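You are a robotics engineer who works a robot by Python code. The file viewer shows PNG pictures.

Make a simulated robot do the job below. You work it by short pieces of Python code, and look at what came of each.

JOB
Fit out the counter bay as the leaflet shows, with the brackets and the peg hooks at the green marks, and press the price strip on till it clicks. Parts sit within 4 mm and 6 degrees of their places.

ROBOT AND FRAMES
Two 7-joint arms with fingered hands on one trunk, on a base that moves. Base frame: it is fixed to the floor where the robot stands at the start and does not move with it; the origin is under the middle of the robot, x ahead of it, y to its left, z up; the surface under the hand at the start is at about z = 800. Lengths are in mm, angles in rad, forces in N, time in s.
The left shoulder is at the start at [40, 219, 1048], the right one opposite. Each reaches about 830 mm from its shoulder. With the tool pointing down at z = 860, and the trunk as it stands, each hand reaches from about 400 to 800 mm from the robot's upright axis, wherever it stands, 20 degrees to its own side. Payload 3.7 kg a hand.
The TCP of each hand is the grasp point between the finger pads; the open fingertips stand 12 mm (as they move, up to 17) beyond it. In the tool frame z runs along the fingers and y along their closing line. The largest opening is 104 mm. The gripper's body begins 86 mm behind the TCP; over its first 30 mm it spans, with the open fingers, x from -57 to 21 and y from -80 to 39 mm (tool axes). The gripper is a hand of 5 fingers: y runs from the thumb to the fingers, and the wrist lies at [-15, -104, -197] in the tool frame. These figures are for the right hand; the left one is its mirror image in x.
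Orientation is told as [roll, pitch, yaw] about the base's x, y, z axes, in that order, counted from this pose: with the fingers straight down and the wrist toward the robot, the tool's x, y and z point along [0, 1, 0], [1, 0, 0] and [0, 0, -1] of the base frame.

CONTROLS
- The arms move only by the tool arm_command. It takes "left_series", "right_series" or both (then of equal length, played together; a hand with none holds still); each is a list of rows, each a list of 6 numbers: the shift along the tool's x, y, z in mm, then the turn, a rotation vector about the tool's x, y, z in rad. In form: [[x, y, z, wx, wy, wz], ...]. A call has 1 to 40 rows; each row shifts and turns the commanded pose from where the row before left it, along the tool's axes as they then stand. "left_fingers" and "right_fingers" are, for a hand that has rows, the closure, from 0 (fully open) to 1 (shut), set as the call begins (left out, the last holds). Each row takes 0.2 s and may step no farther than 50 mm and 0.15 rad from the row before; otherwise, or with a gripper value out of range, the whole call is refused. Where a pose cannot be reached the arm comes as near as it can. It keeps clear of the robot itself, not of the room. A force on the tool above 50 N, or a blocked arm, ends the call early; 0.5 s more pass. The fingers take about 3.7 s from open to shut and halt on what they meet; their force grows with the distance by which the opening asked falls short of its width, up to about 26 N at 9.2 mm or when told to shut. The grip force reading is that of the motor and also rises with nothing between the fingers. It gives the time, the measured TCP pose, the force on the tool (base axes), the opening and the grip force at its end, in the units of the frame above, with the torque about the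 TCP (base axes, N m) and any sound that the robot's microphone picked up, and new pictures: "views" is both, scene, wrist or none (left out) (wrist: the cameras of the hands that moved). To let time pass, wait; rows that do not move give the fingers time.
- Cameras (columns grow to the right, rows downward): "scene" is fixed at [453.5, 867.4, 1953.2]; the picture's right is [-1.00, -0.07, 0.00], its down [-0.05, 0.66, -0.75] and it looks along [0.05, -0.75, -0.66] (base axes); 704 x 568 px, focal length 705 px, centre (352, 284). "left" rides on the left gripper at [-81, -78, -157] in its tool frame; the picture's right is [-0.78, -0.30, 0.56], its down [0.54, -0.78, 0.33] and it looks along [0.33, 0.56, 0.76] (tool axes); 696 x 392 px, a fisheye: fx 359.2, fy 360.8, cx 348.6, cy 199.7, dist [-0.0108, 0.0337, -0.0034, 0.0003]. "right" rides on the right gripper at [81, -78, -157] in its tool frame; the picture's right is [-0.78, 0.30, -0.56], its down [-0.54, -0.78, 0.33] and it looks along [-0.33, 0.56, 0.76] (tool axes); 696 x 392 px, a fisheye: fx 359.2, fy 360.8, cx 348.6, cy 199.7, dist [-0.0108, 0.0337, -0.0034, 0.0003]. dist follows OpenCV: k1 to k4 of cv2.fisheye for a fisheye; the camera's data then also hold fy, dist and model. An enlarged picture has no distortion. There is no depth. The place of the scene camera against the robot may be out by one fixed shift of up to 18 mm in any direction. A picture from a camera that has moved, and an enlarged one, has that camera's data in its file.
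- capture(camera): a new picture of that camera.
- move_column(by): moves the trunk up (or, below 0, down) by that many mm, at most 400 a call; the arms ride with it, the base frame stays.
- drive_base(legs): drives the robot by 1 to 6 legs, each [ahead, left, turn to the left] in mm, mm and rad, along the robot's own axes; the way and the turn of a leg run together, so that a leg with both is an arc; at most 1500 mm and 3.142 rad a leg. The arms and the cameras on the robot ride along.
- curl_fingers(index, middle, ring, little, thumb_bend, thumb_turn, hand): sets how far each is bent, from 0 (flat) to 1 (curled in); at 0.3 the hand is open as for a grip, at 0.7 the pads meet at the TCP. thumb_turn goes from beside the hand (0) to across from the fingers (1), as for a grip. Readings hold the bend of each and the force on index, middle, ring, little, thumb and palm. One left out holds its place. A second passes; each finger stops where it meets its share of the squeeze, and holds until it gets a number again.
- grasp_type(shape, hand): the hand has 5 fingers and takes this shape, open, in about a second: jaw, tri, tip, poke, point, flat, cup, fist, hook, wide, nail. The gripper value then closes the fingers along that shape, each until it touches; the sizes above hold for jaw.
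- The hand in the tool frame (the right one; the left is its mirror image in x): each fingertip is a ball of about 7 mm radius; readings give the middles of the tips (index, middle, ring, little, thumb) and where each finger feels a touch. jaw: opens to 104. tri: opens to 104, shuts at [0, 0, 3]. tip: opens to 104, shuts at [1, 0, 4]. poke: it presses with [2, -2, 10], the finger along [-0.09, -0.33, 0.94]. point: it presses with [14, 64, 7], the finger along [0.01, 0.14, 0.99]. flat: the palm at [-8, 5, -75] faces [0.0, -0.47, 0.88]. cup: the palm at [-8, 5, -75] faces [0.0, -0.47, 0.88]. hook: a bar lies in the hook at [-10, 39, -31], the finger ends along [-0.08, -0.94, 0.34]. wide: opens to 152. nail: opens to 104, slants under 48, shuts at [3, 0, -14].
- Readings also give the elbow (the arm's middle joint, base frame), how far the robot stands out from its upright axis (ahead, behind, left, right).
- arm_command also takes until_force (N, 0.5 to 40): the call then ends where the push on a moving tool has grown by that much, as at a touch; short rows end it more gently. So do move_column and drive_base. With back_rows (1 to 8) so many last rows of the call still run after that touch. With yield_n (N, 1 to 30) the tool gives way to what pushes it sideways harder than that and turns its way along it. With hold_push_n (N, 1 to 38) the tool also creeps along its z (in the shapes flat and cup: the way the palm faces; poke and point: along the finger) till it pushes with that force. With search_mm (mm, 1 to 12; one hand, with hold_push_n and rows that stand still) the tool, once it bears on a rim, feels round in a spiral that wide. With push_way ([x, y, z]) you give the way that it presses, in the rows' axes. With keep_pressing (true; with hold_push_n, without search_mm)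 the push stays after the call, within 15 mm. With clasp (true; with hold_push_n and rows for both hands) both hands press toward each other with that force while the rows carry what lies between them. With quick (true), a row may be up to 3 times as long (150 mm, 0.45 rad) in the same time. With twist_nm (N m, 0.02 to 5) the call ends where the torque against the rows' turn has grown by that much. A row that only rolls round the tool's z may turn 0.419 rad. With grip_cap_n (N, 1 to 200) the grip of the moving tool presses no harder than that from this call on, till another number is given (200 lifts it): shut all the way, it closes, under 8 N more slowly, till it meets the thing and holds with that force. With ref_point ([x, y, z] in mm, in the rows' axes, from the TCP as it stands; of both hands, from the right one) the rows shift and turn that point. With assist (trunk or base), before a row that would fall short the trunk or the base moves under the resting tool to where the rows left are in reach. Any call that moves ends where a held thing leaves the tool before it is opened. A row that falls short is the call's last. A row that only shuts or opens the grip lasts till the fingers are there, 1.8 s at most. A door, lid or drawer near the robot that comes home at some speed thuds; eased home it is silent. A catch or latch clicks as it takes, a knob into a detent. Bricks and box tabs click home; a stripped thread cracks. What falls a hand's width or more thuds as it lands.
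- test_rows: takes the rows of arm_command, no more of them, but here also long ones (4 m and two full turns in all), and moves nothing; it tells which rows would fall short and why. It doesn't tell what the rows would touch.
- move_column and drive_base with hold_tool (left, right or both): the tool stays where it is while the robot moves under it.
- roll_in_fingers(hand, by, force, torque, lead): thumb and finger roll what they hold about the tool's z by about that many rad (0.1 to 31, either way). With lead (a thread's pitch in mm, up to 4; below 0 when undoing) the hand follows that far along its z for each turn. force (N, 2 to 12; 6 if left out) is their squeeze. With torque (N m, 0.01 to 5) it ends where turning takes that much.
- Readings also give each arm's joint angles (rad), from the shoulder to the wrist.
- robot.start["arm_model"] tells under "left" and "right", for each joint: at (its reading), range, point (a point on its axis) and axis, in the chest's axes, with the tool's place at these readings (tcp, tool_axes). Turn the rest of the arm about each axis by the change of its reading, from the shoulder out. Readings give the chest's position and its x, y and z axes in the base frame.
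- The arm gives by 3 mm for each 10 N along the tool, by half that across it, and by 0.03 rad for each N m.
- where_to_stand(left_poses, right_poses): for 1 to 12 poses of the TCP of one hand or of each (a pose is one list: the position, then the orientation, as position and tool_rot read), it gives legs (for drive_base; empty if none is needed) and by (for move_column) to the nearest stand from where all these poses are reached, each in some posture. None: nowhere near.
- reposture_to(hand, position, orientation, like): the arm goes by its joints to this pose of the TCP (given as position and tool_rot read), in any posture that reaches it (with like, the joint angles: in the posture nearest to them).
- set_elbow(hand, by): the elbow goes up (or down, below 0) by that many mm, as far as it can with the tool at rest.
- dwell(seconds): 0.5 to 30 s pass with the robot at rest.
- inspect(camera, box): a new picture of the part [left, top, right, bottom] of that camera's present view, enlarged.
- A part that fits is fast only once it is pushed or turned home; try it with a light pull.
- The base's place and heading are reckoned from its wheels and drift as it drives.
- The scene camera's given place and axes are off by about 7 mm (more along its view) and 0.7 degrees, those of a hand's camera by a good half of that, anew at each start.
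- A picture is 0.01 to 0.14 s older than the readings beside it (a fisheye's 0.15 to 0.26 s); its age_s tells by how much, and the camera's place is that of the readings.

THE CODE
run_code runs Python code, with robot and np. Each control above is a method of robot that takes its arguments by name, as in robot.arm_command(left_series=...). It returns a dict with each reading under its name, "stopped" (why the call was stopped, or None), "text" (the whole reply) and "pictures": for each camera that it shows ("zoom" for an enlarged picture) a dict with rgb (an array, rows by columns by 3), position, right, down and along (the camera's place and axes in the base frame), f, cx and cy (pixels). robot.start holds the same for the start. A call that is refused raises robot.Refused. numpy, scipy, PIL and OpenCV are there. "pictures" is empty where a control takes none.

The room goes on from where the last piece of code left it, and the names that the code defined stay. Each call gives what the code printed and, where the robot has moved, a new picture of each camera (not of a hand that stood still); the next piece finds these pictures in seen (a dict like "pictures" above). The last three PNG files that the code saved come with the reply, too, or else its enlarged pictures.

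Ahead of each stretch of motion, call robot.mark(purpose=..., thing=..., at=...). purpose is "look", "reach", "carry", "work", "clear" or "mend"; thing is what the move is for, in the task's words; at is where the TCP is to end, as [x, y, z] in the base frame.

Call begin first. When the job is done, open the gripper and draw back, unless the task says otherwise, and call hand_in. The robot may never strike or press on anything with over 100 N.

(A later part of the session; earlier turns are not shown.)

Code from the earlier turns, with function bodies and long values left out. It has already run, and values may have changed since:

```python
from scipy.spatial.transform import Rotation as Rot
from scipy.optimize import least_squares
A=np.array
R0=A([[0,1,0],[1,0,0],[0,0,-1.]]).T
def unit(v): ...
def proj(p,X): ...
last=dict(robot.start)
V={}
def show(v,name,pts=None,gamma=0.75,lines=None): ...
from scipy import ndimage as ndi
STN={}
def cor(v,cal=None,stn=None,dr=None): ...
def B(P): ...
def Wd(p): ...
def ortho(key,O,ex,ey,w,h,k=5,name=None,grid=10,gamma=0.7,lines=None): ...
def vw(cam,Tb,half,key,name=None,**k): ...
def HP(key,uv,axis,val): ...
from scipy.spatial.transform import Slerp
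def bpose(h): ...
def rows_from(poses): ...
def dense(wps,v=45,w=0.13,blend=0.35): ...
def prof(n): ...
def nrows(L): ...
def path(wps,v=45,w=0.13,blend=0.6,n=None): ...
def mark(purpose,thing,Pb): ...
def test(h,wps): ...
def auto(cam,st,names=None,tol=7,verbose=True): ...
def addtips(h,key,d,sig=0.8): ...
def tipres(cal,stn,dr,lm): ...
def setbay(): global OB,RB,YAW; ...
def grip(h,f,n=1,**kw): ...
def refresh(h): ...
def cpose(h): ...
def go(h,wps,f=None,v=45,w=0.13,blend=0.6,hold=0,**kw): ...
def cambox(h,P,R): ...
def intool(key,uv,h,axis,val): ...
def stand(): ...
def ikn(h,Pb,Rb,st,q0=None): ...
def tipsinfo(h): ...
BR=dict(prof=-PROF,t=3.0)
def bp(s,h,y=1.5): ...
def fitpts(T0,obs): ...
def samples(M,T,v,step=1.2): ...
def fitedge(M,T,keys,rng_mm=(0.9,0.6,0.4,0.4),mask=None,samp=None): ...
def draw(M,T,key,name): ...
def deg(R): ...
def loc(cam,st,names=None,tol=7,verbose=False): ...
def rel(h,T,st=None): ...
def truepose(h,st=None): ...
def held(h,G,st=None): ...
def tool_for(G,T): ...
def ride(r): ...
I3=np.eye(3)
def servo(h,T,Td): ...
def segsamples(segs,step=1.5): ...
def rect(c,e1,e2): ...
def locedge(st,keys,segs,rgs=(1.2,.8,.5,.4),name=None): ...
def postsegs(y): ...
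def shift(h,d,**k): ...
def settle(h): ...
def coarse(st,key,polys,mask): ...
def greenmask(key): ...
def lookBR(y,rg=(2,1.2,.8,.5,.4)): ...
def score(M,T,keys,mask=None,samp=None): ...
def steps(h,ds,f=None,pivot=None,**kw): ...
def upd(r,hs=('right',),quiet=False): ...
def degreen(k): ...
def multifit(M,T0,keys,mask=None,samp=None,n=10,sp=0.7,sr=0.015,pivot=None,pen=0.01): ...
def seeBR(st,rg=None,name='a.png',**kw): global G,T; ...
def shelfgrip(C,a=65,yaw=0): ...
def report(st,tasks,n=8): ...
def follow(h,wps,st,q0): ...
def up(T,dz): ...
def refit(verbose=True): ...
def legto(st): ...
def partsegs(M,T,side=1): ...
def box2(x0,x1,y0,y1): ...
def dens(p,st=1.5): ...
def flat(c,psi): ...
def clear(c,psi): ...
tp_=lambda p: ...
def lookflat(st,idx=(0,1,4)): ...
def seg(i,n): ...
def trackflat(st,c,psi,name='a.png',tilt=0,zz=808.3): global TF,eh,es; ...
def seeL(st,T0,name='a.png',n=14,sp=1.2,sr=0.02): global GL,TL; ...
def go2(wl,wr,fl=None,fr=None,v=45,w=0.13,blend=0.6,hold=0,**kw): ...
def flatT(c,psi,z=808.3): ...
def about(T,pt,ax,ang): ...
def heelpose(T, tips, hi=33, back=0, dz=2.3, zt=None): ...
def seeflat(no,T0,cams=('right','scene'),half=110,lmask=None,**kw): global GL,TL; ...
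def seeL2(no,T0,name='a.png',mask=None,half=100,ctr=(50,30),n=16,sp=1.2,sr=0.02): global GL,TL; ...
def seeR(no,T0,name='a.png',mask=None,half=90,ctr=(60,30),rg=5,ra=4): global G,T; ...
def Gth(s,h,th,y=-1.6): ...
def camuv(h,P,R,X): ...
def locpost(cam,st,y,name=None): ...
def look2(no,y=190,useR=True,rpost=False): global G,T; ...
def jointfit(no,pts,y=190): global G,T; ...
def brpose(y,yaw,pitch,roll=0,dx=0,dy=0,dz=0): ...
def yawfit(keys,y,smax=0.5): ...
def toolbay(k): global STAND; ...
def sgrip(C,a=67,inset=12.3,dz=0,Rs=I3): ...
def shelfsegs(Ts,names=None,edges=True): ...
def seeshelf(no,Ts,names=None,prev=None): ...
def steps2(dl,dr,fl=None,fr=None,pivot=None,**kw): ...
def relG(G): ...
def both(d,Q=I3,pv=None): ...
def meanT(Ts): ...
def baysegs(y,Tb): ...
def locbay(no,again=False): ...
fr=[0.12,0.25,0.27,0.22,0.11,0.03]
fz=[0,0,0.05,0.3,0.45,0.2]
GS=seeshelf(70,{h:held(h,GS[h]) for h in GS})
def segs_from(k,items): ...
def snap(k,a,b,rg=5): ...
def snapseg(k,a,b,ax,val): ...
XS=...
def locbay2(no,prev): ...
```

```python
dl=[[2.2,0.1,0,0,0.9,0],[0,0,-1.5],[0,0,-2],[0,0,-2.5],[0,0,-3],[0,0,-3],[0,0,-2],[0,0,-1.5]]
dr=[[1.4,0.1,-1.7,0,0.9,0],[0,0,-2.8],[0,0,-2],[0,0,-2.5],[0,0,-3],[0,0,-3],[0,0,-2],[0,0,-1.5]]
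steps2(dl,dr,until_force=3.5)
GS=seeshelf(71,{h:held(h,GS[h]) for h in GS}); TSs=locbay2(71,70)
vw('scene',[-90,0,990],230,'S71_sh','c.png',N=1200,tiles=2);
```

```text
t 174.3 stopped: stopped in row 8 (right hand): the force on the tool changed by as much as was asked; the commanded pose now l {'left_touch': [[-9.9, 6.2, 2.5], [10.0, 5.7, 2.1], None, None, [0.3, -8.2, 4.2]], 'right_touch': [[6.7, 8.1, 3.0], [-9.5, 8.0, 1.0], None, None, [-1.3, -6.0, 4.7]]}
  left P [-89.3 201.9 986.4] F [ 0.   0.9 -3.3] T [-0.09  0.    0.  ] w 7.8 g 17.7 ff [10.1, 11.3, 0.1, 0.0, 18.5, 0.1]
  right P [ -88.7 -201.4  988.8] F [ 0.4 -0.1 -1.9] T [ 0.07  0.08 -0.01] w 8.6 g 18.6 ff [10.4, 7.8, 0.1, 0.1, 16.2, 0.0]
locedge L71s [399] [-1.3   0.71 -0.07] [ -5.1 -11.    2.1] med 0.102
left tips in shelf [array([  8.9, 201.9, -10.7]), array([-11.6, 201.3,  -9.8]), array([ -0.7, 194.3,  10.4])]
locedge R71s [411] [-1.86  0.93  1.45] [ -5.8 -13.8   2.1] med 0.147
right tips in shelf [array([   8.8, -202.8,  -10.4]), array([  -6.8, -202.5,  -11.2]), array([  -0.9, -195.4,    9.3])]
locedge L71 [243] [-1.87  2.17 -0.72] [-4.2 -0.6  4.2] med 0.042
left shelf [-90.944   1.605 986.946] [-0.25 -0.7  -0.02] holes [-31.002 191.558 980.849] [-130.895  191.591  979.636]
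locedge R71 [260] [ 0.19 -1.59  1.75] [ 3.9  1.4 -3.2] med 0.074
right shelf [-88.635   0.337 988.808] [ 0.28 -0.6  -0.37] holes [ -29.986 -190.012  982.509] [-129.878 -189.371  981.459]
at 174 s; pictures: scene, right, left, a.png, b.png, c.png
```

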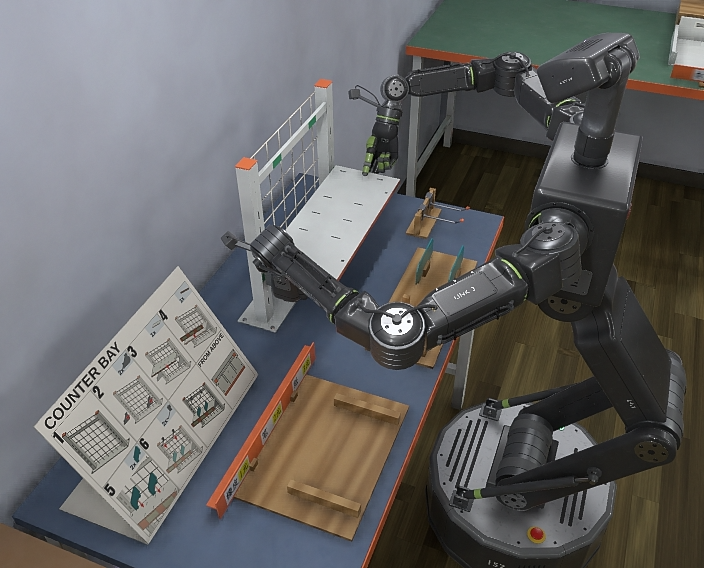

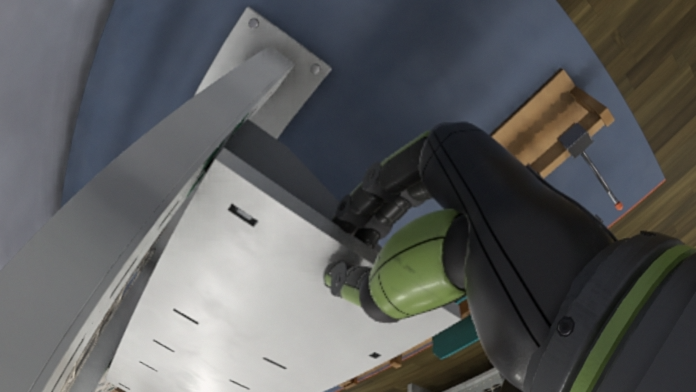

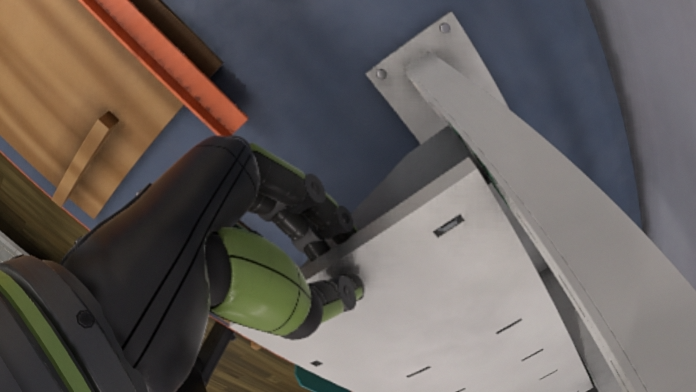

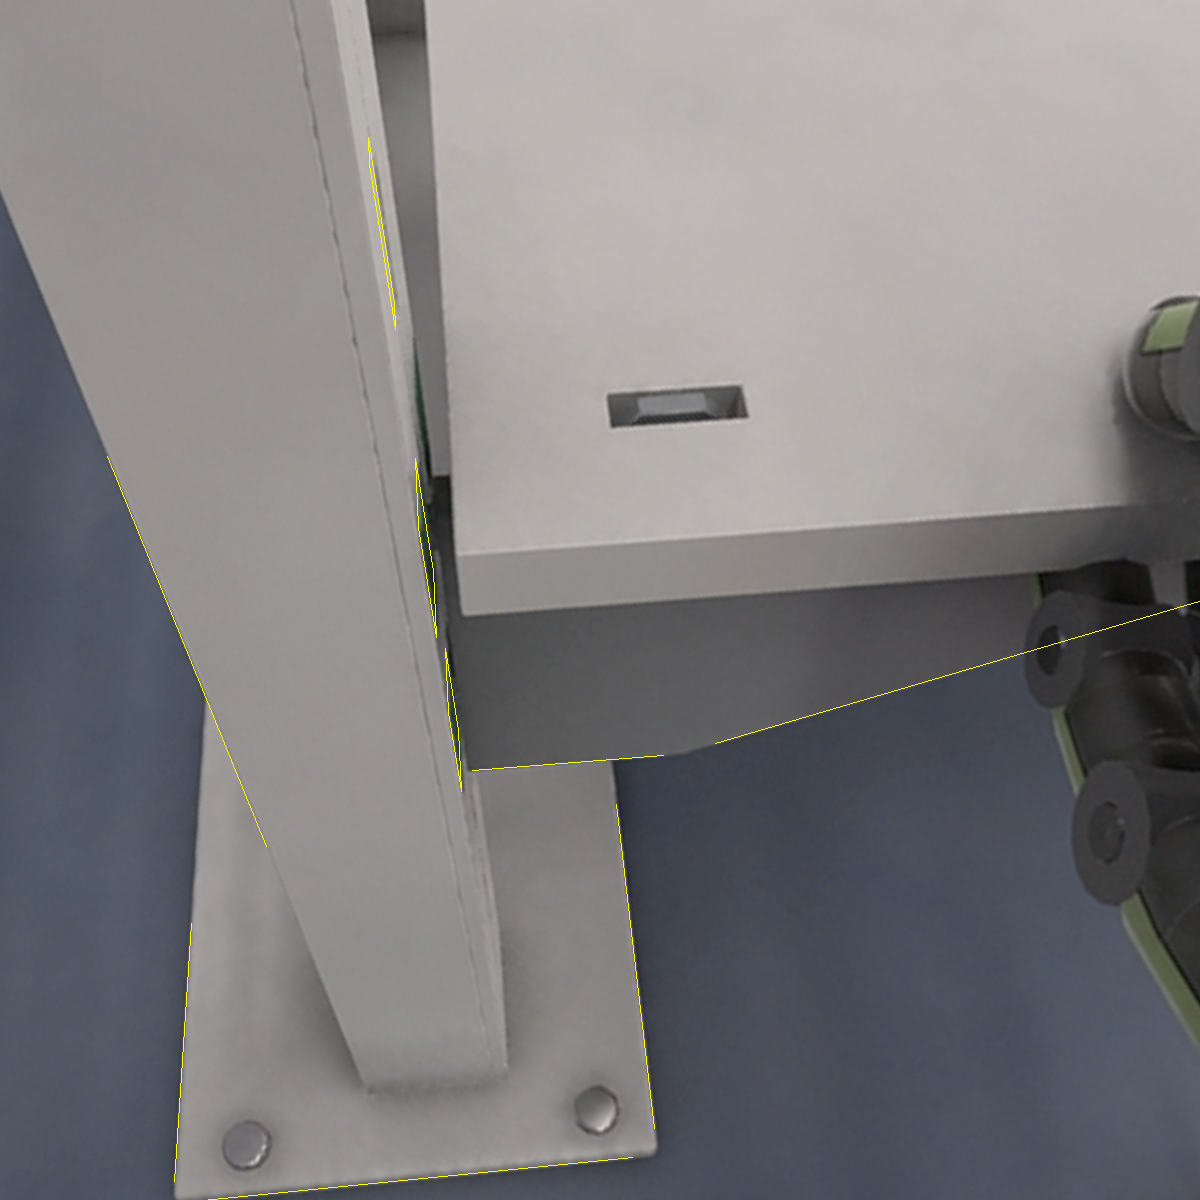

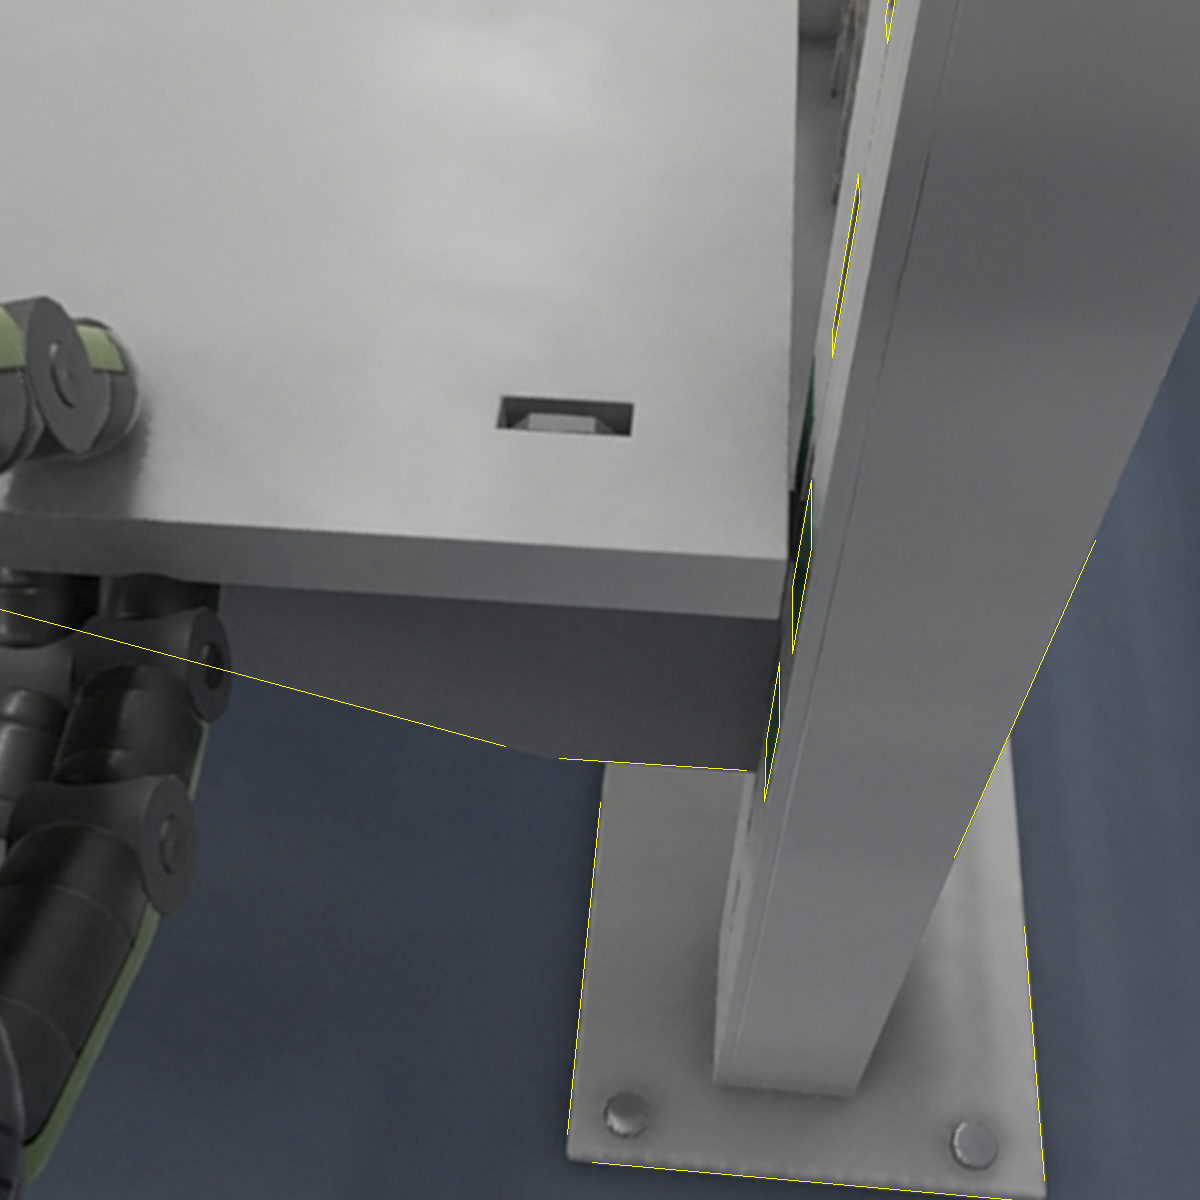

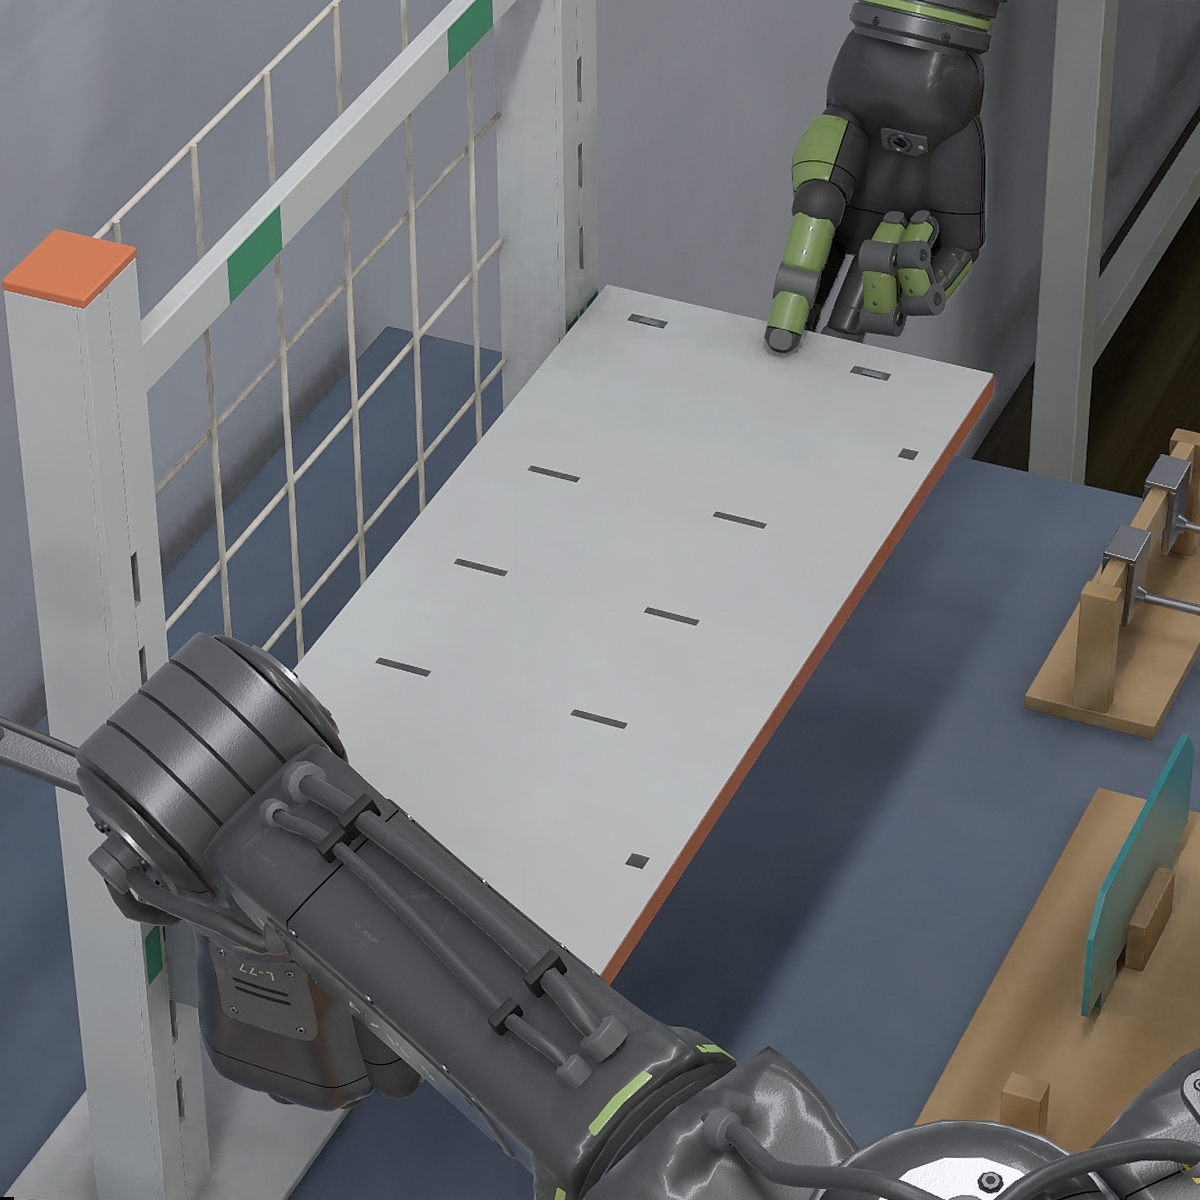

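```python
mark('clear','shelf',cpose('right')[0]+[0,-30,0])
steps2([[0,0,-0.8],[0,0,0],[0,0,0]],[[0,0,-0.8],[0,0,0],[0,0,0]],0.72,0.72)
Pl,Rl=cpose('left'); Pr,Rr=cpose('right')
steps2([[0,5,1],[0,11,1],[0,14,1]],[[0,-6,1],[0,-14,1],[0,-8,0]])
stp=(A([-149,480,895.]),R0); Rm=Slerp([0,1],Rot.from_matrix([Rl,R0]))(0.15).as_matrix()
wl=[(Pl+[-8,75,5],Rm),up(stp,25),stp]; test('left',wl+[up(stp,-45),up(stp,160),(A([-178,0,1050]),R0),(A([-178,0,1000]),R0)])
mark('reach','price strip',[-149,480,853]); go('left',wl,f=0.76)
settle('left'); vw('scene',[-90,0,990],230,'S72_sh','c.png',N=1200,tiles=2); vw('left',[-140,400,840],150,'L72_st','a.png',N=1200);
```

```text
t 176.1 stopped:  
  left P [-90.7 202.4 987.1] F [-0.   0.1 -0. ] T [ 0.   -0.01 -0.02] w 30.7 g 0.1 ff [0.1, 0.1, 0.1, 0.1, 0.1, 0.0]
  right P [ -89.1 -200.3  985.9] F [ 0.1 -0.2 -0.1] T [-0.02 -0.02  0.01] w 29.1 g 0.0 ff [0.1, 0.0, 0.0, 0.0, 0.0, 0.0]
t 177.2 stopped:  
  left P [-89.5 231.8 990. ] F [-0.9  0.1 -0.9] T [-0.03 -0.02  0.01] w 30.7 g 0.0 ff [0.0, 0.1, 0.1, 0.0, 0.1, 0.1]
  right P [ -89.6 -229.5  989.7] F [0.3 0.2 0. ] T [-0.01  0.04  0.01] w 29.1 g 0.0 ff [0.1, 0.0, 0.0, 0.0, 0.0, 0.0]
every row is in reach
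left fingertips at the last pose, as now bent (base frame): [[526.0, -457.0, 995.0], [531.0, -440.0, 995.0], [508.0, -417.0, 1054.0], [511.0, -406.0, 1060.0], [487.0, -436.0, 996.0]]
t 181.5 stopped:  
  left P [-149.   479.6  896.3] F [0.4 0.2 0.1] T [ 0.02 -0.03  0.  ] w 23.9 g 0.1 ff [0.0, 0.0, 0.1, 0.0, 0.0, 0.1]
  rows 17 rest [-150.2  479.3  897.2] err [-1.2 -0.7  2.2] [2. 1. 2.]
at 182 s; pictures: scene, right, left, c.png, a.png
```

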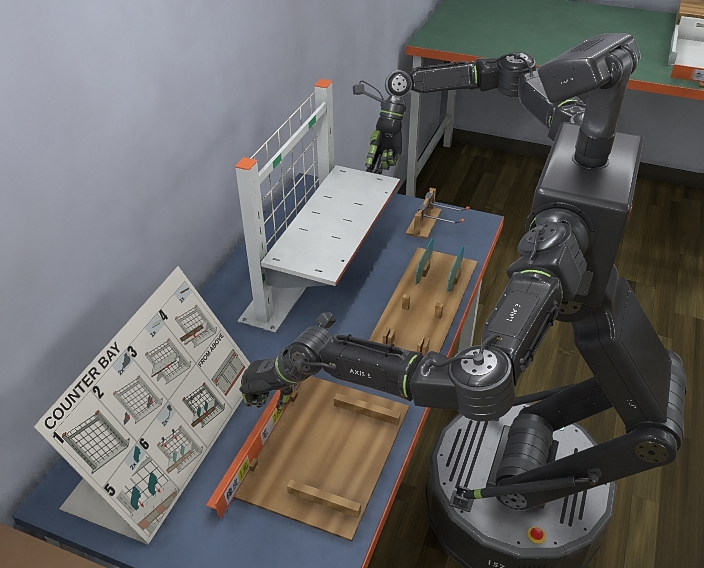

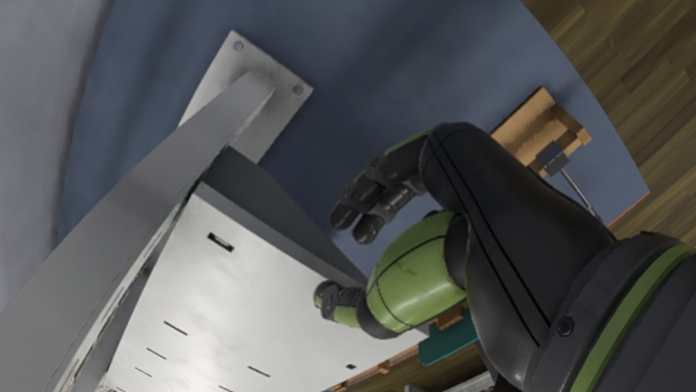

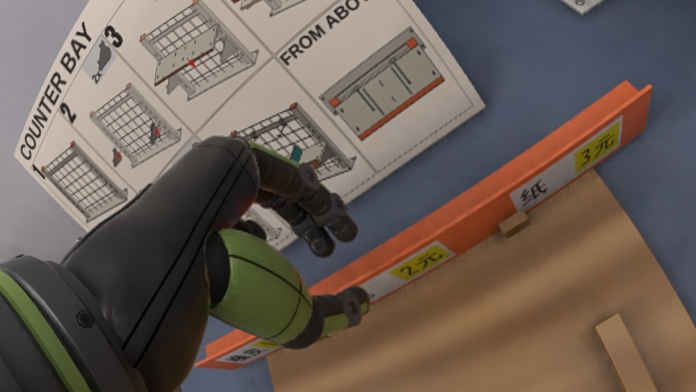

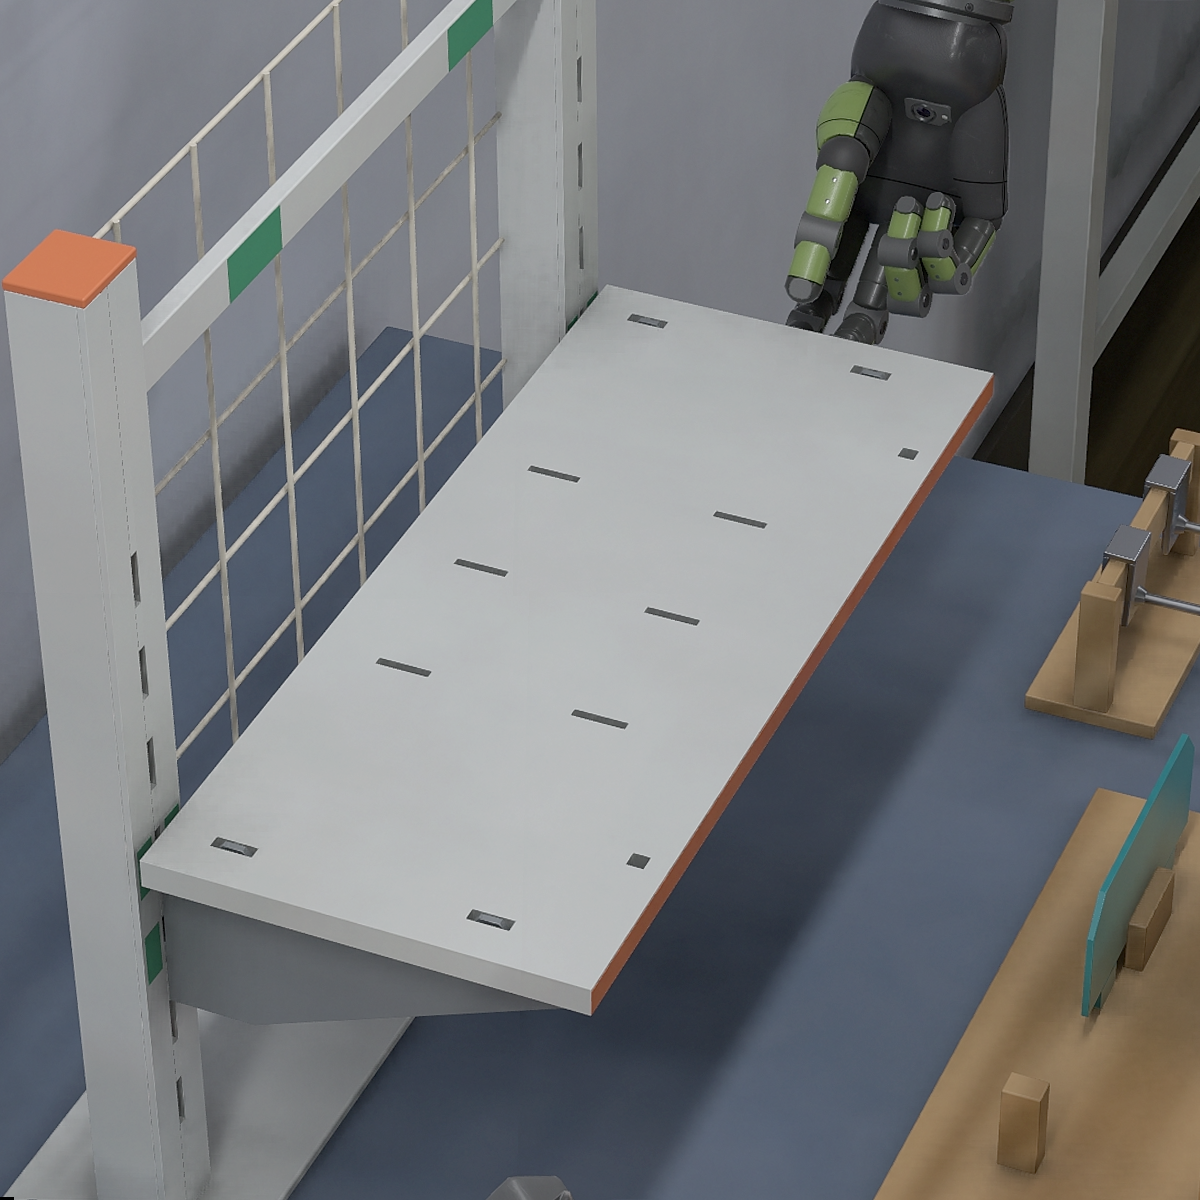

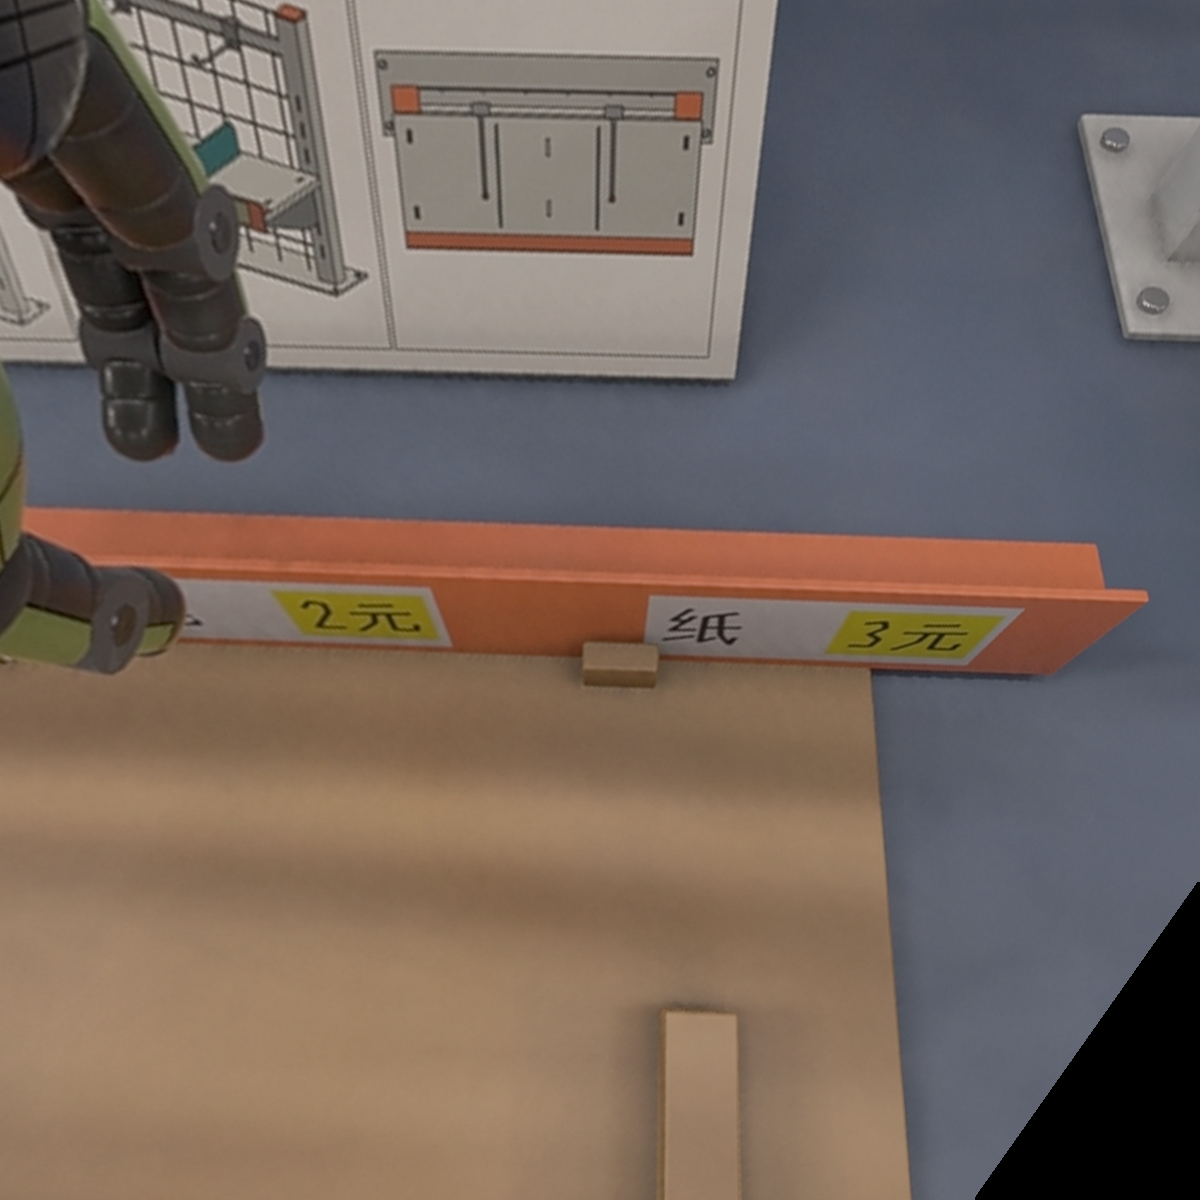

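```python
def stripsegs(Ts,which='front',y0=-210,y1=210,H=20.2,Bm=-30.8,Fw=20,Ft=3.1):
    L=lambda x,z:((x,y0,z),(x,y1,z)); s=[L(-3,H),L(0,H),L(Fw,Ft)]
    s+=[L(-3,Bm)] if which=='front' else [L(Fw,0),L(0,Bm)]
    for y in(y0,y1):
        if abs(y)==210:
            s+=[((-3,y,H),(-3,y,Bm)),((-3,y,H),(0,y,H)),((8,y,Ft),(Fw,y,Ft))]
            if which!='front': s+=[((0,y,H),(0,y,Ft)),((0,y,0),(0,y,Bm)),((0,y,0),(Fw,y,0))]
    return [(Ts[0]+Ts[1]@A(a,float),Ts[0]+Ts[1]@A(b,float)) for a,b in s]
def drawsegs(k,sg,name): show(cor(V[k]),name,lines=[Wd(A(s_)) for s_ in sg])
TP=(A([-147.5,480,837.3]),I3)
vw('left',[-140,320,835],70,'L72_r',None,N=1000); drawsegs('L72_r',stripsegs(TP),'a.png')
vw('left',[-140,650,835],60,'L72_l',None,N=800); drawsegs('L72_l',stripsegs(TP),'b.png')
vw('scene',[-140,660,835],60,'S72_l',None,N=800); drawsegs('S72_l',stripsegs(TP),'c.png')
```

```text
at 182 s; pictures: a.png, b.png, c.png
```

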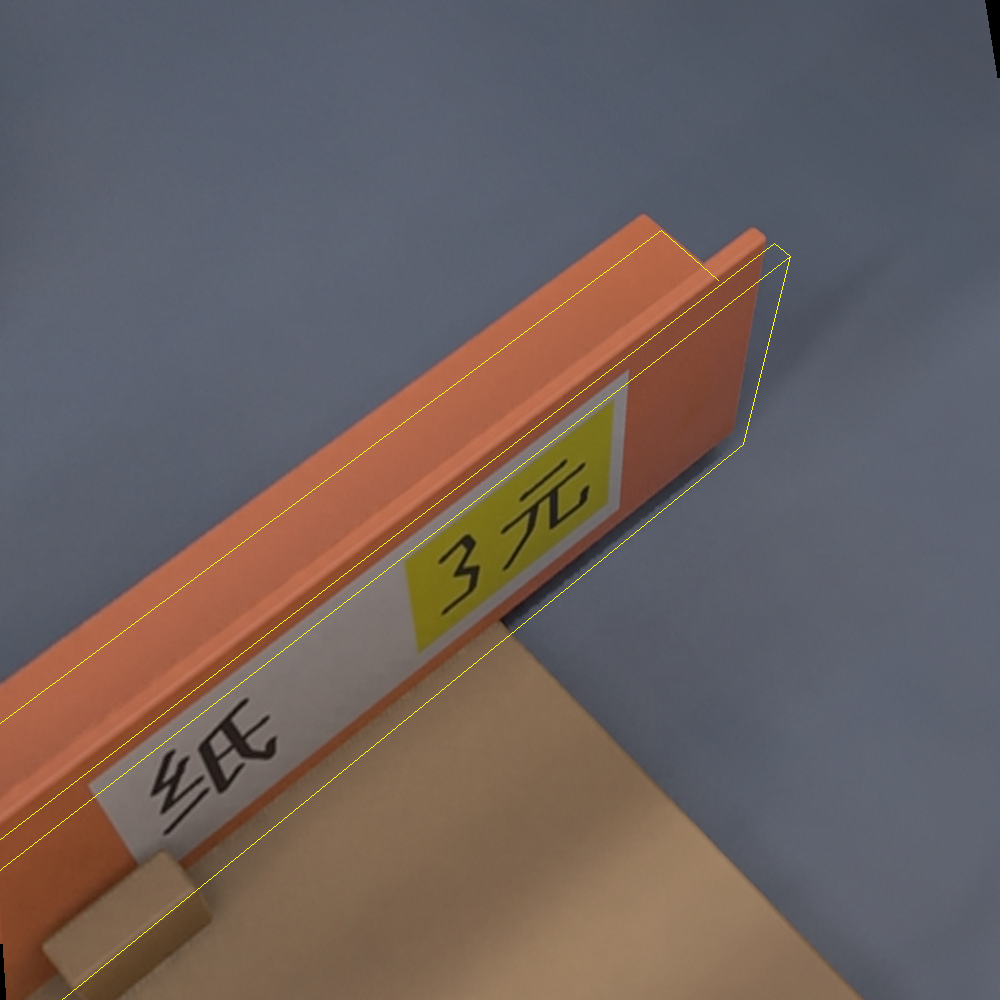

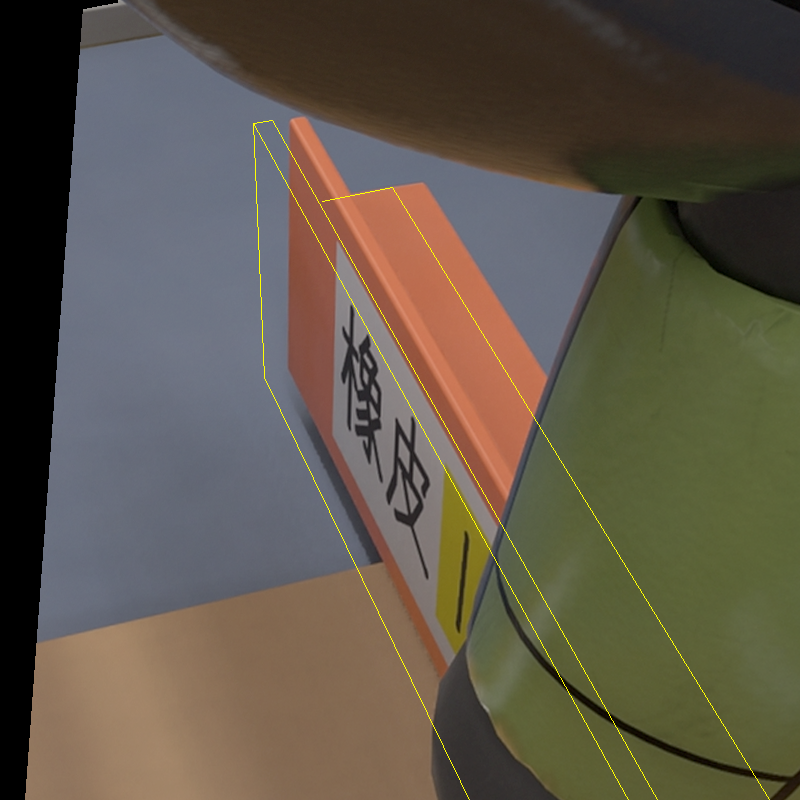

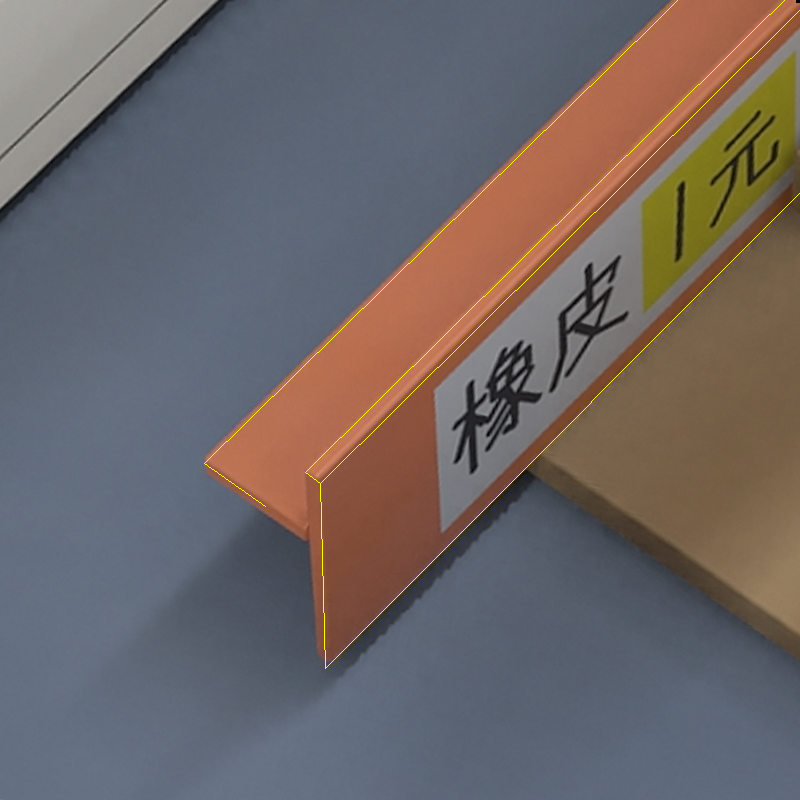

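```python
obs=[('L72_r',(-3,-210,20.2),(767,238)),('L72_r',(0,-210,20.2),(753,227)),('L72_r',(20,-210,3.1),(643,213)),('L72_r',(-3,-210,-30.8),(731,432)),('L72_l',(-3,210,20.2),(290,119)),('L72_l',(20,210,3.1),(424,183)),('L72_l',(-3,210,-30.8),(289,368)),
 ('S72_l',(-3,210,20.2),(320,482)),('S72_l',(20,210,3.1),(204,459)),('S72_l',(-3,210,-30.8),(327,668))]
def res(x):
    P=TP[0]+[x[6],x[7],0]; out=[]
    for k,p,uv in obs:
        p=A(p,float)+([0,0,x[8]] if p[2]==20.2 else [x[9],0,x[10]] if p[0]==20 else [0,0,0])
        out.append((proj(cor(V[k],stn={'L72':x[:6]}),Wd(P+p))-uv)/(1.5 if k[0]=='L' else 2.5))
    return np.concatenate(out+[x[:3]/4,x[3:6]/0.004,x[6:8]/2,x[8:]/1.])
s=least_squares(res,np.zeros(11),x_scale=[1,1,1,.003,.003,.003,1,1,1,1,1]); print(s.x,s.fun.round(1)); STN['L72']=s.x[:6]; TP=(TP[0]+[s.x[6],s.x[7],0],I3)
print(truepose('left','L72')[0]-TP[0],deg(truepose('left','L72')[1]@R0.T))
drawsegs('L72_r',stripsegs(TP),'a.png')
ortho('L72_st',TP[0]+[-3,20,25],[0,-1,0],[0,0,-1],235,60,5,'b.png',grid=10);
```

```text
[-6.057  1.005 -1.479 -0.003 -0.01   0.003  0.386 -0.403 -0.544  0.263 -0.232] [ 1.2  1.1  0.  -0.4 -0.2  0.5 -1.3 -1.2 -2.2 -0.6  0.2 -0.7  2.2  1.3  0.5  0.3 -0.1  0.6 -0.5 -0.9 -1.5  0.3 -0.4 -0.7 -2.6  0.8  0.2 -0.2 -0.5  0.3 -0.2]
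[-7.731 -0.903 59.305] [ 0.13 -0.56  0.3 ]
at 182 s; pictures: a.png, b.png
```

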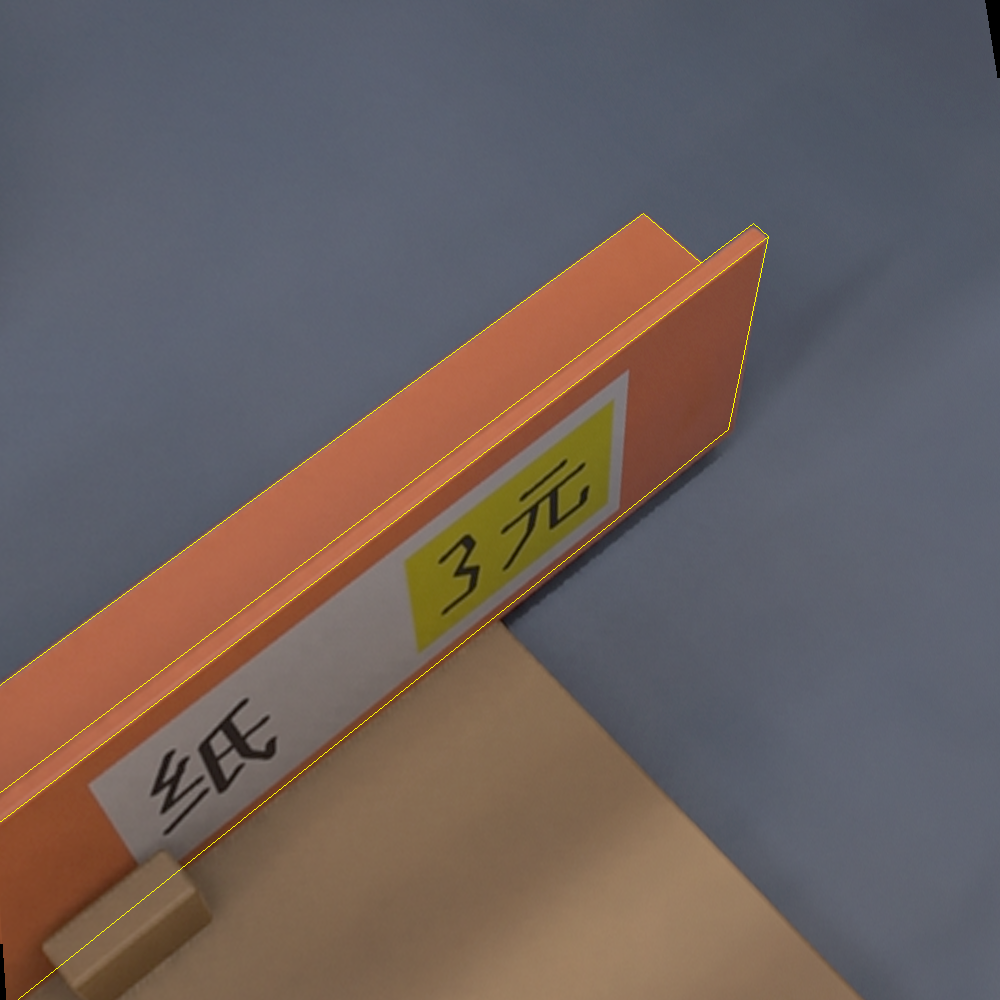

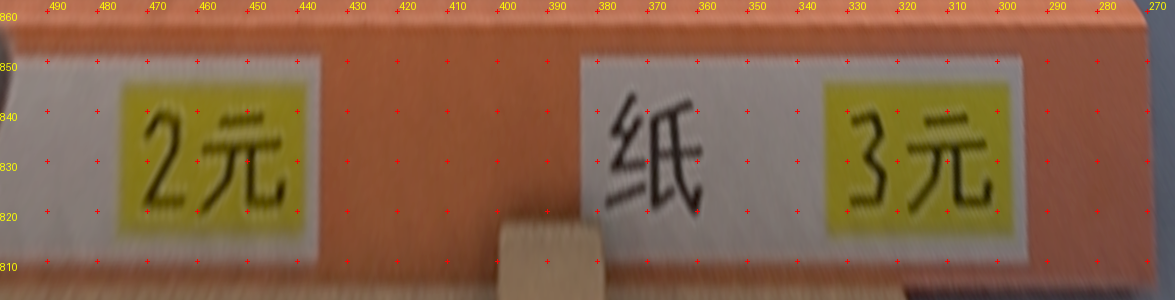

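```python
g=servo('left',truepose('left','L72'),([-146.7,479.6,853],R0)); mark('reach','price strip',g[0])
go('left',[up(g,22),g],f=0.84,v=12,blend=0.35,until_force=2.5)
def labelsegs(Ts,ys=(0,-140)):
    s=[]
    for y in ys: s+=rect([-3.1,y,-6.3],[0,88,0],[0,0,40])
    return [(Ts[0]+Ts[1]@A(a,float),Ts[0]+Ts[1]@A(b,float)) for a,b in s]
settle('left'); STN['L73']=STN['L72'].copy()
vw('left',[-140,390,835],130,'L73_st',None,N=1200); vw('left',[-140,650,835],60,'L73_l',None,N=700)
drawsegs('L73_st',stripsegs(TP)+labelsegs(TP),'a.png'); drawsegs('L73_l',stripsegs(TP),'b.png'); print(truepose('left','L73')[0]-TP[0])
```

```text
t 183.7 stopped:  
  left P [-140.7  481.   854.2] F [0.  0.5 0. ] T [0.04 0.02 0.03] w 15.2 g 0.0 ff [0.1, 0.0, 0.0, 0.0, 0.0, 0.0]
  rows 6 rest [-141.7  482.   852.7] err [-0.8  1.2  1.3] [-1.  1.  7.]
[ 0.771  1.847 14.725]
at 184 s; pictures: scene, left, a.png, b.png
```

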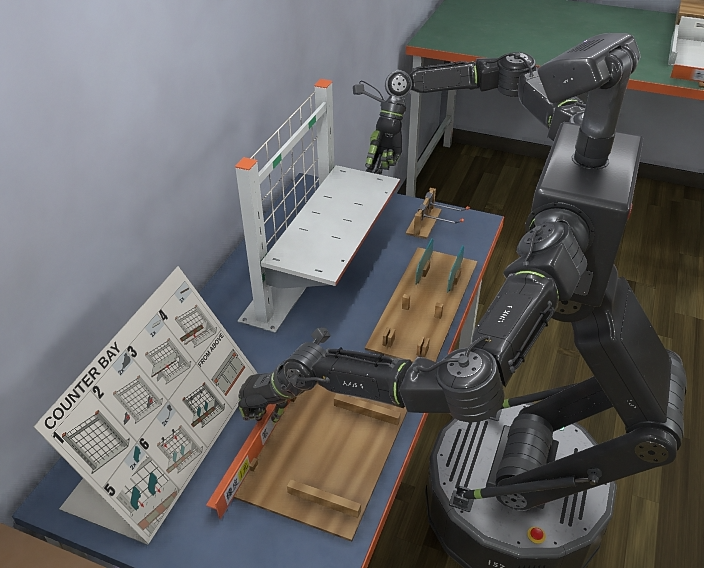

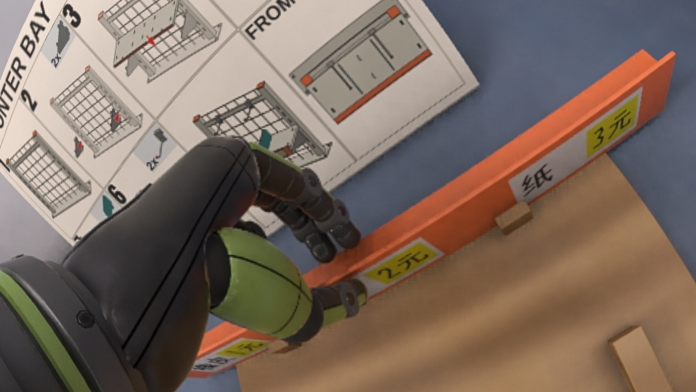

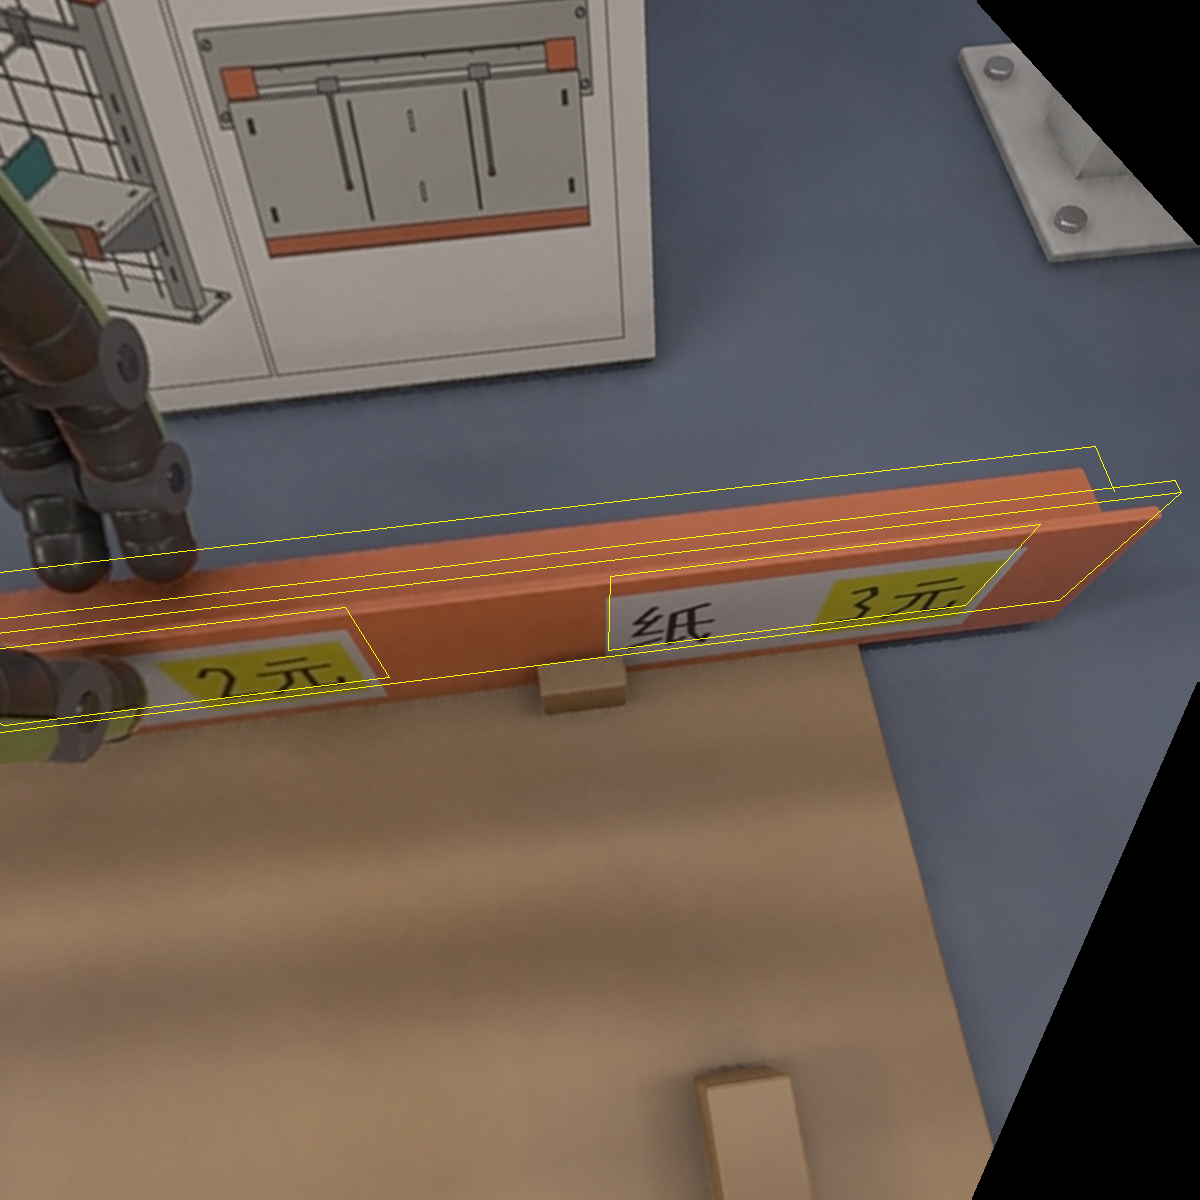

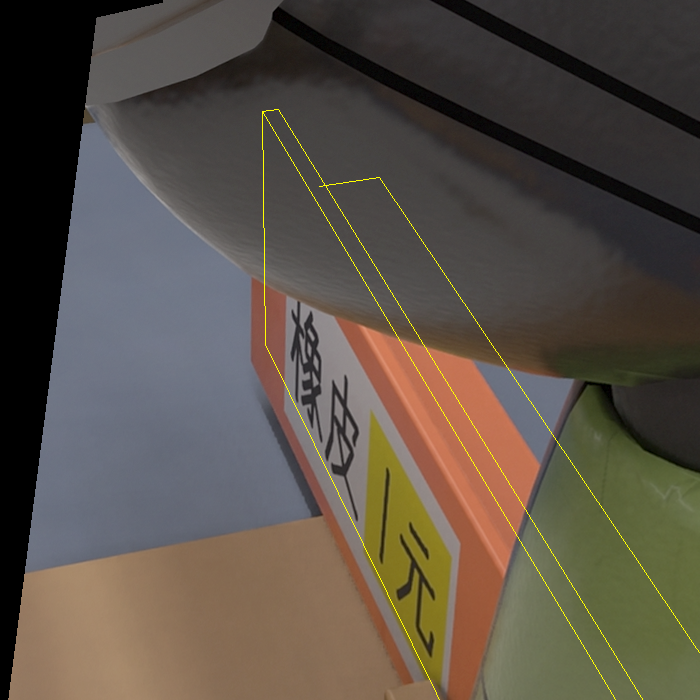

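```python
obs=[('L73_st',(-3,-210,20),(1162,515)),('L73_st',(0,-210,20),(1157,506)),('L73_st',(20,-210,3),(1082,468)),('L73_st',(-3,-210,-30.8),(1040,623)),('L73_st',(-3,-96,13.7),(607,598)),('L73_st',(-3,-184,13.7),(1027,547)),('L73_st',(-3,-184,-26.3),(962,623)),('L73_st',(-3,-44,13.7),(347,630)),('L73_st',(-3,-44,-26.3),(389,697)),('L73_l',(-3,210,-30.8),(252,361)),('L73_l',(-3,96,13.7),(461,546)),('L73_l',(-3,184,-26.3),(284,411))]
Tq=fitpts(TP,obs); GP=rel('left',Tq,'L73'); print(Tq[0]-TP[0],deg(Tq[1]))
def tipsin(h,G): print('tips',[(G[1].T@(A(last[h+'_fingertips'][i])-G[0])).round(1) for i in(0,1,4)],'tcp',(-G[1].T@G[0]).round(1))
tipsin('left',GP); drawsegs('L73_st',stripsegs(Tq)+labelsegs(Tq),'a.png')
P=truepose('left','L73')[0]; vw('scene',[-147,480,860],50,'S73_h','b.png',N=800);
```

```text
pt res [2.6 1.1 2.4 8.7 0.3 0.7 6.3 1.1 1.7 1.9 3.1 5.4]
[-2.404  1.096 -4.974] [0.25 0.63 0.09]
tips [array([17.6, -8.2, 16.8]), array([17.9,  9.4, 15.3]), array([-13. ,   1. ,  16.5])] tcp [ 3.   0.8 19.7]
at 184 s; pictures: a.png, b.png
```

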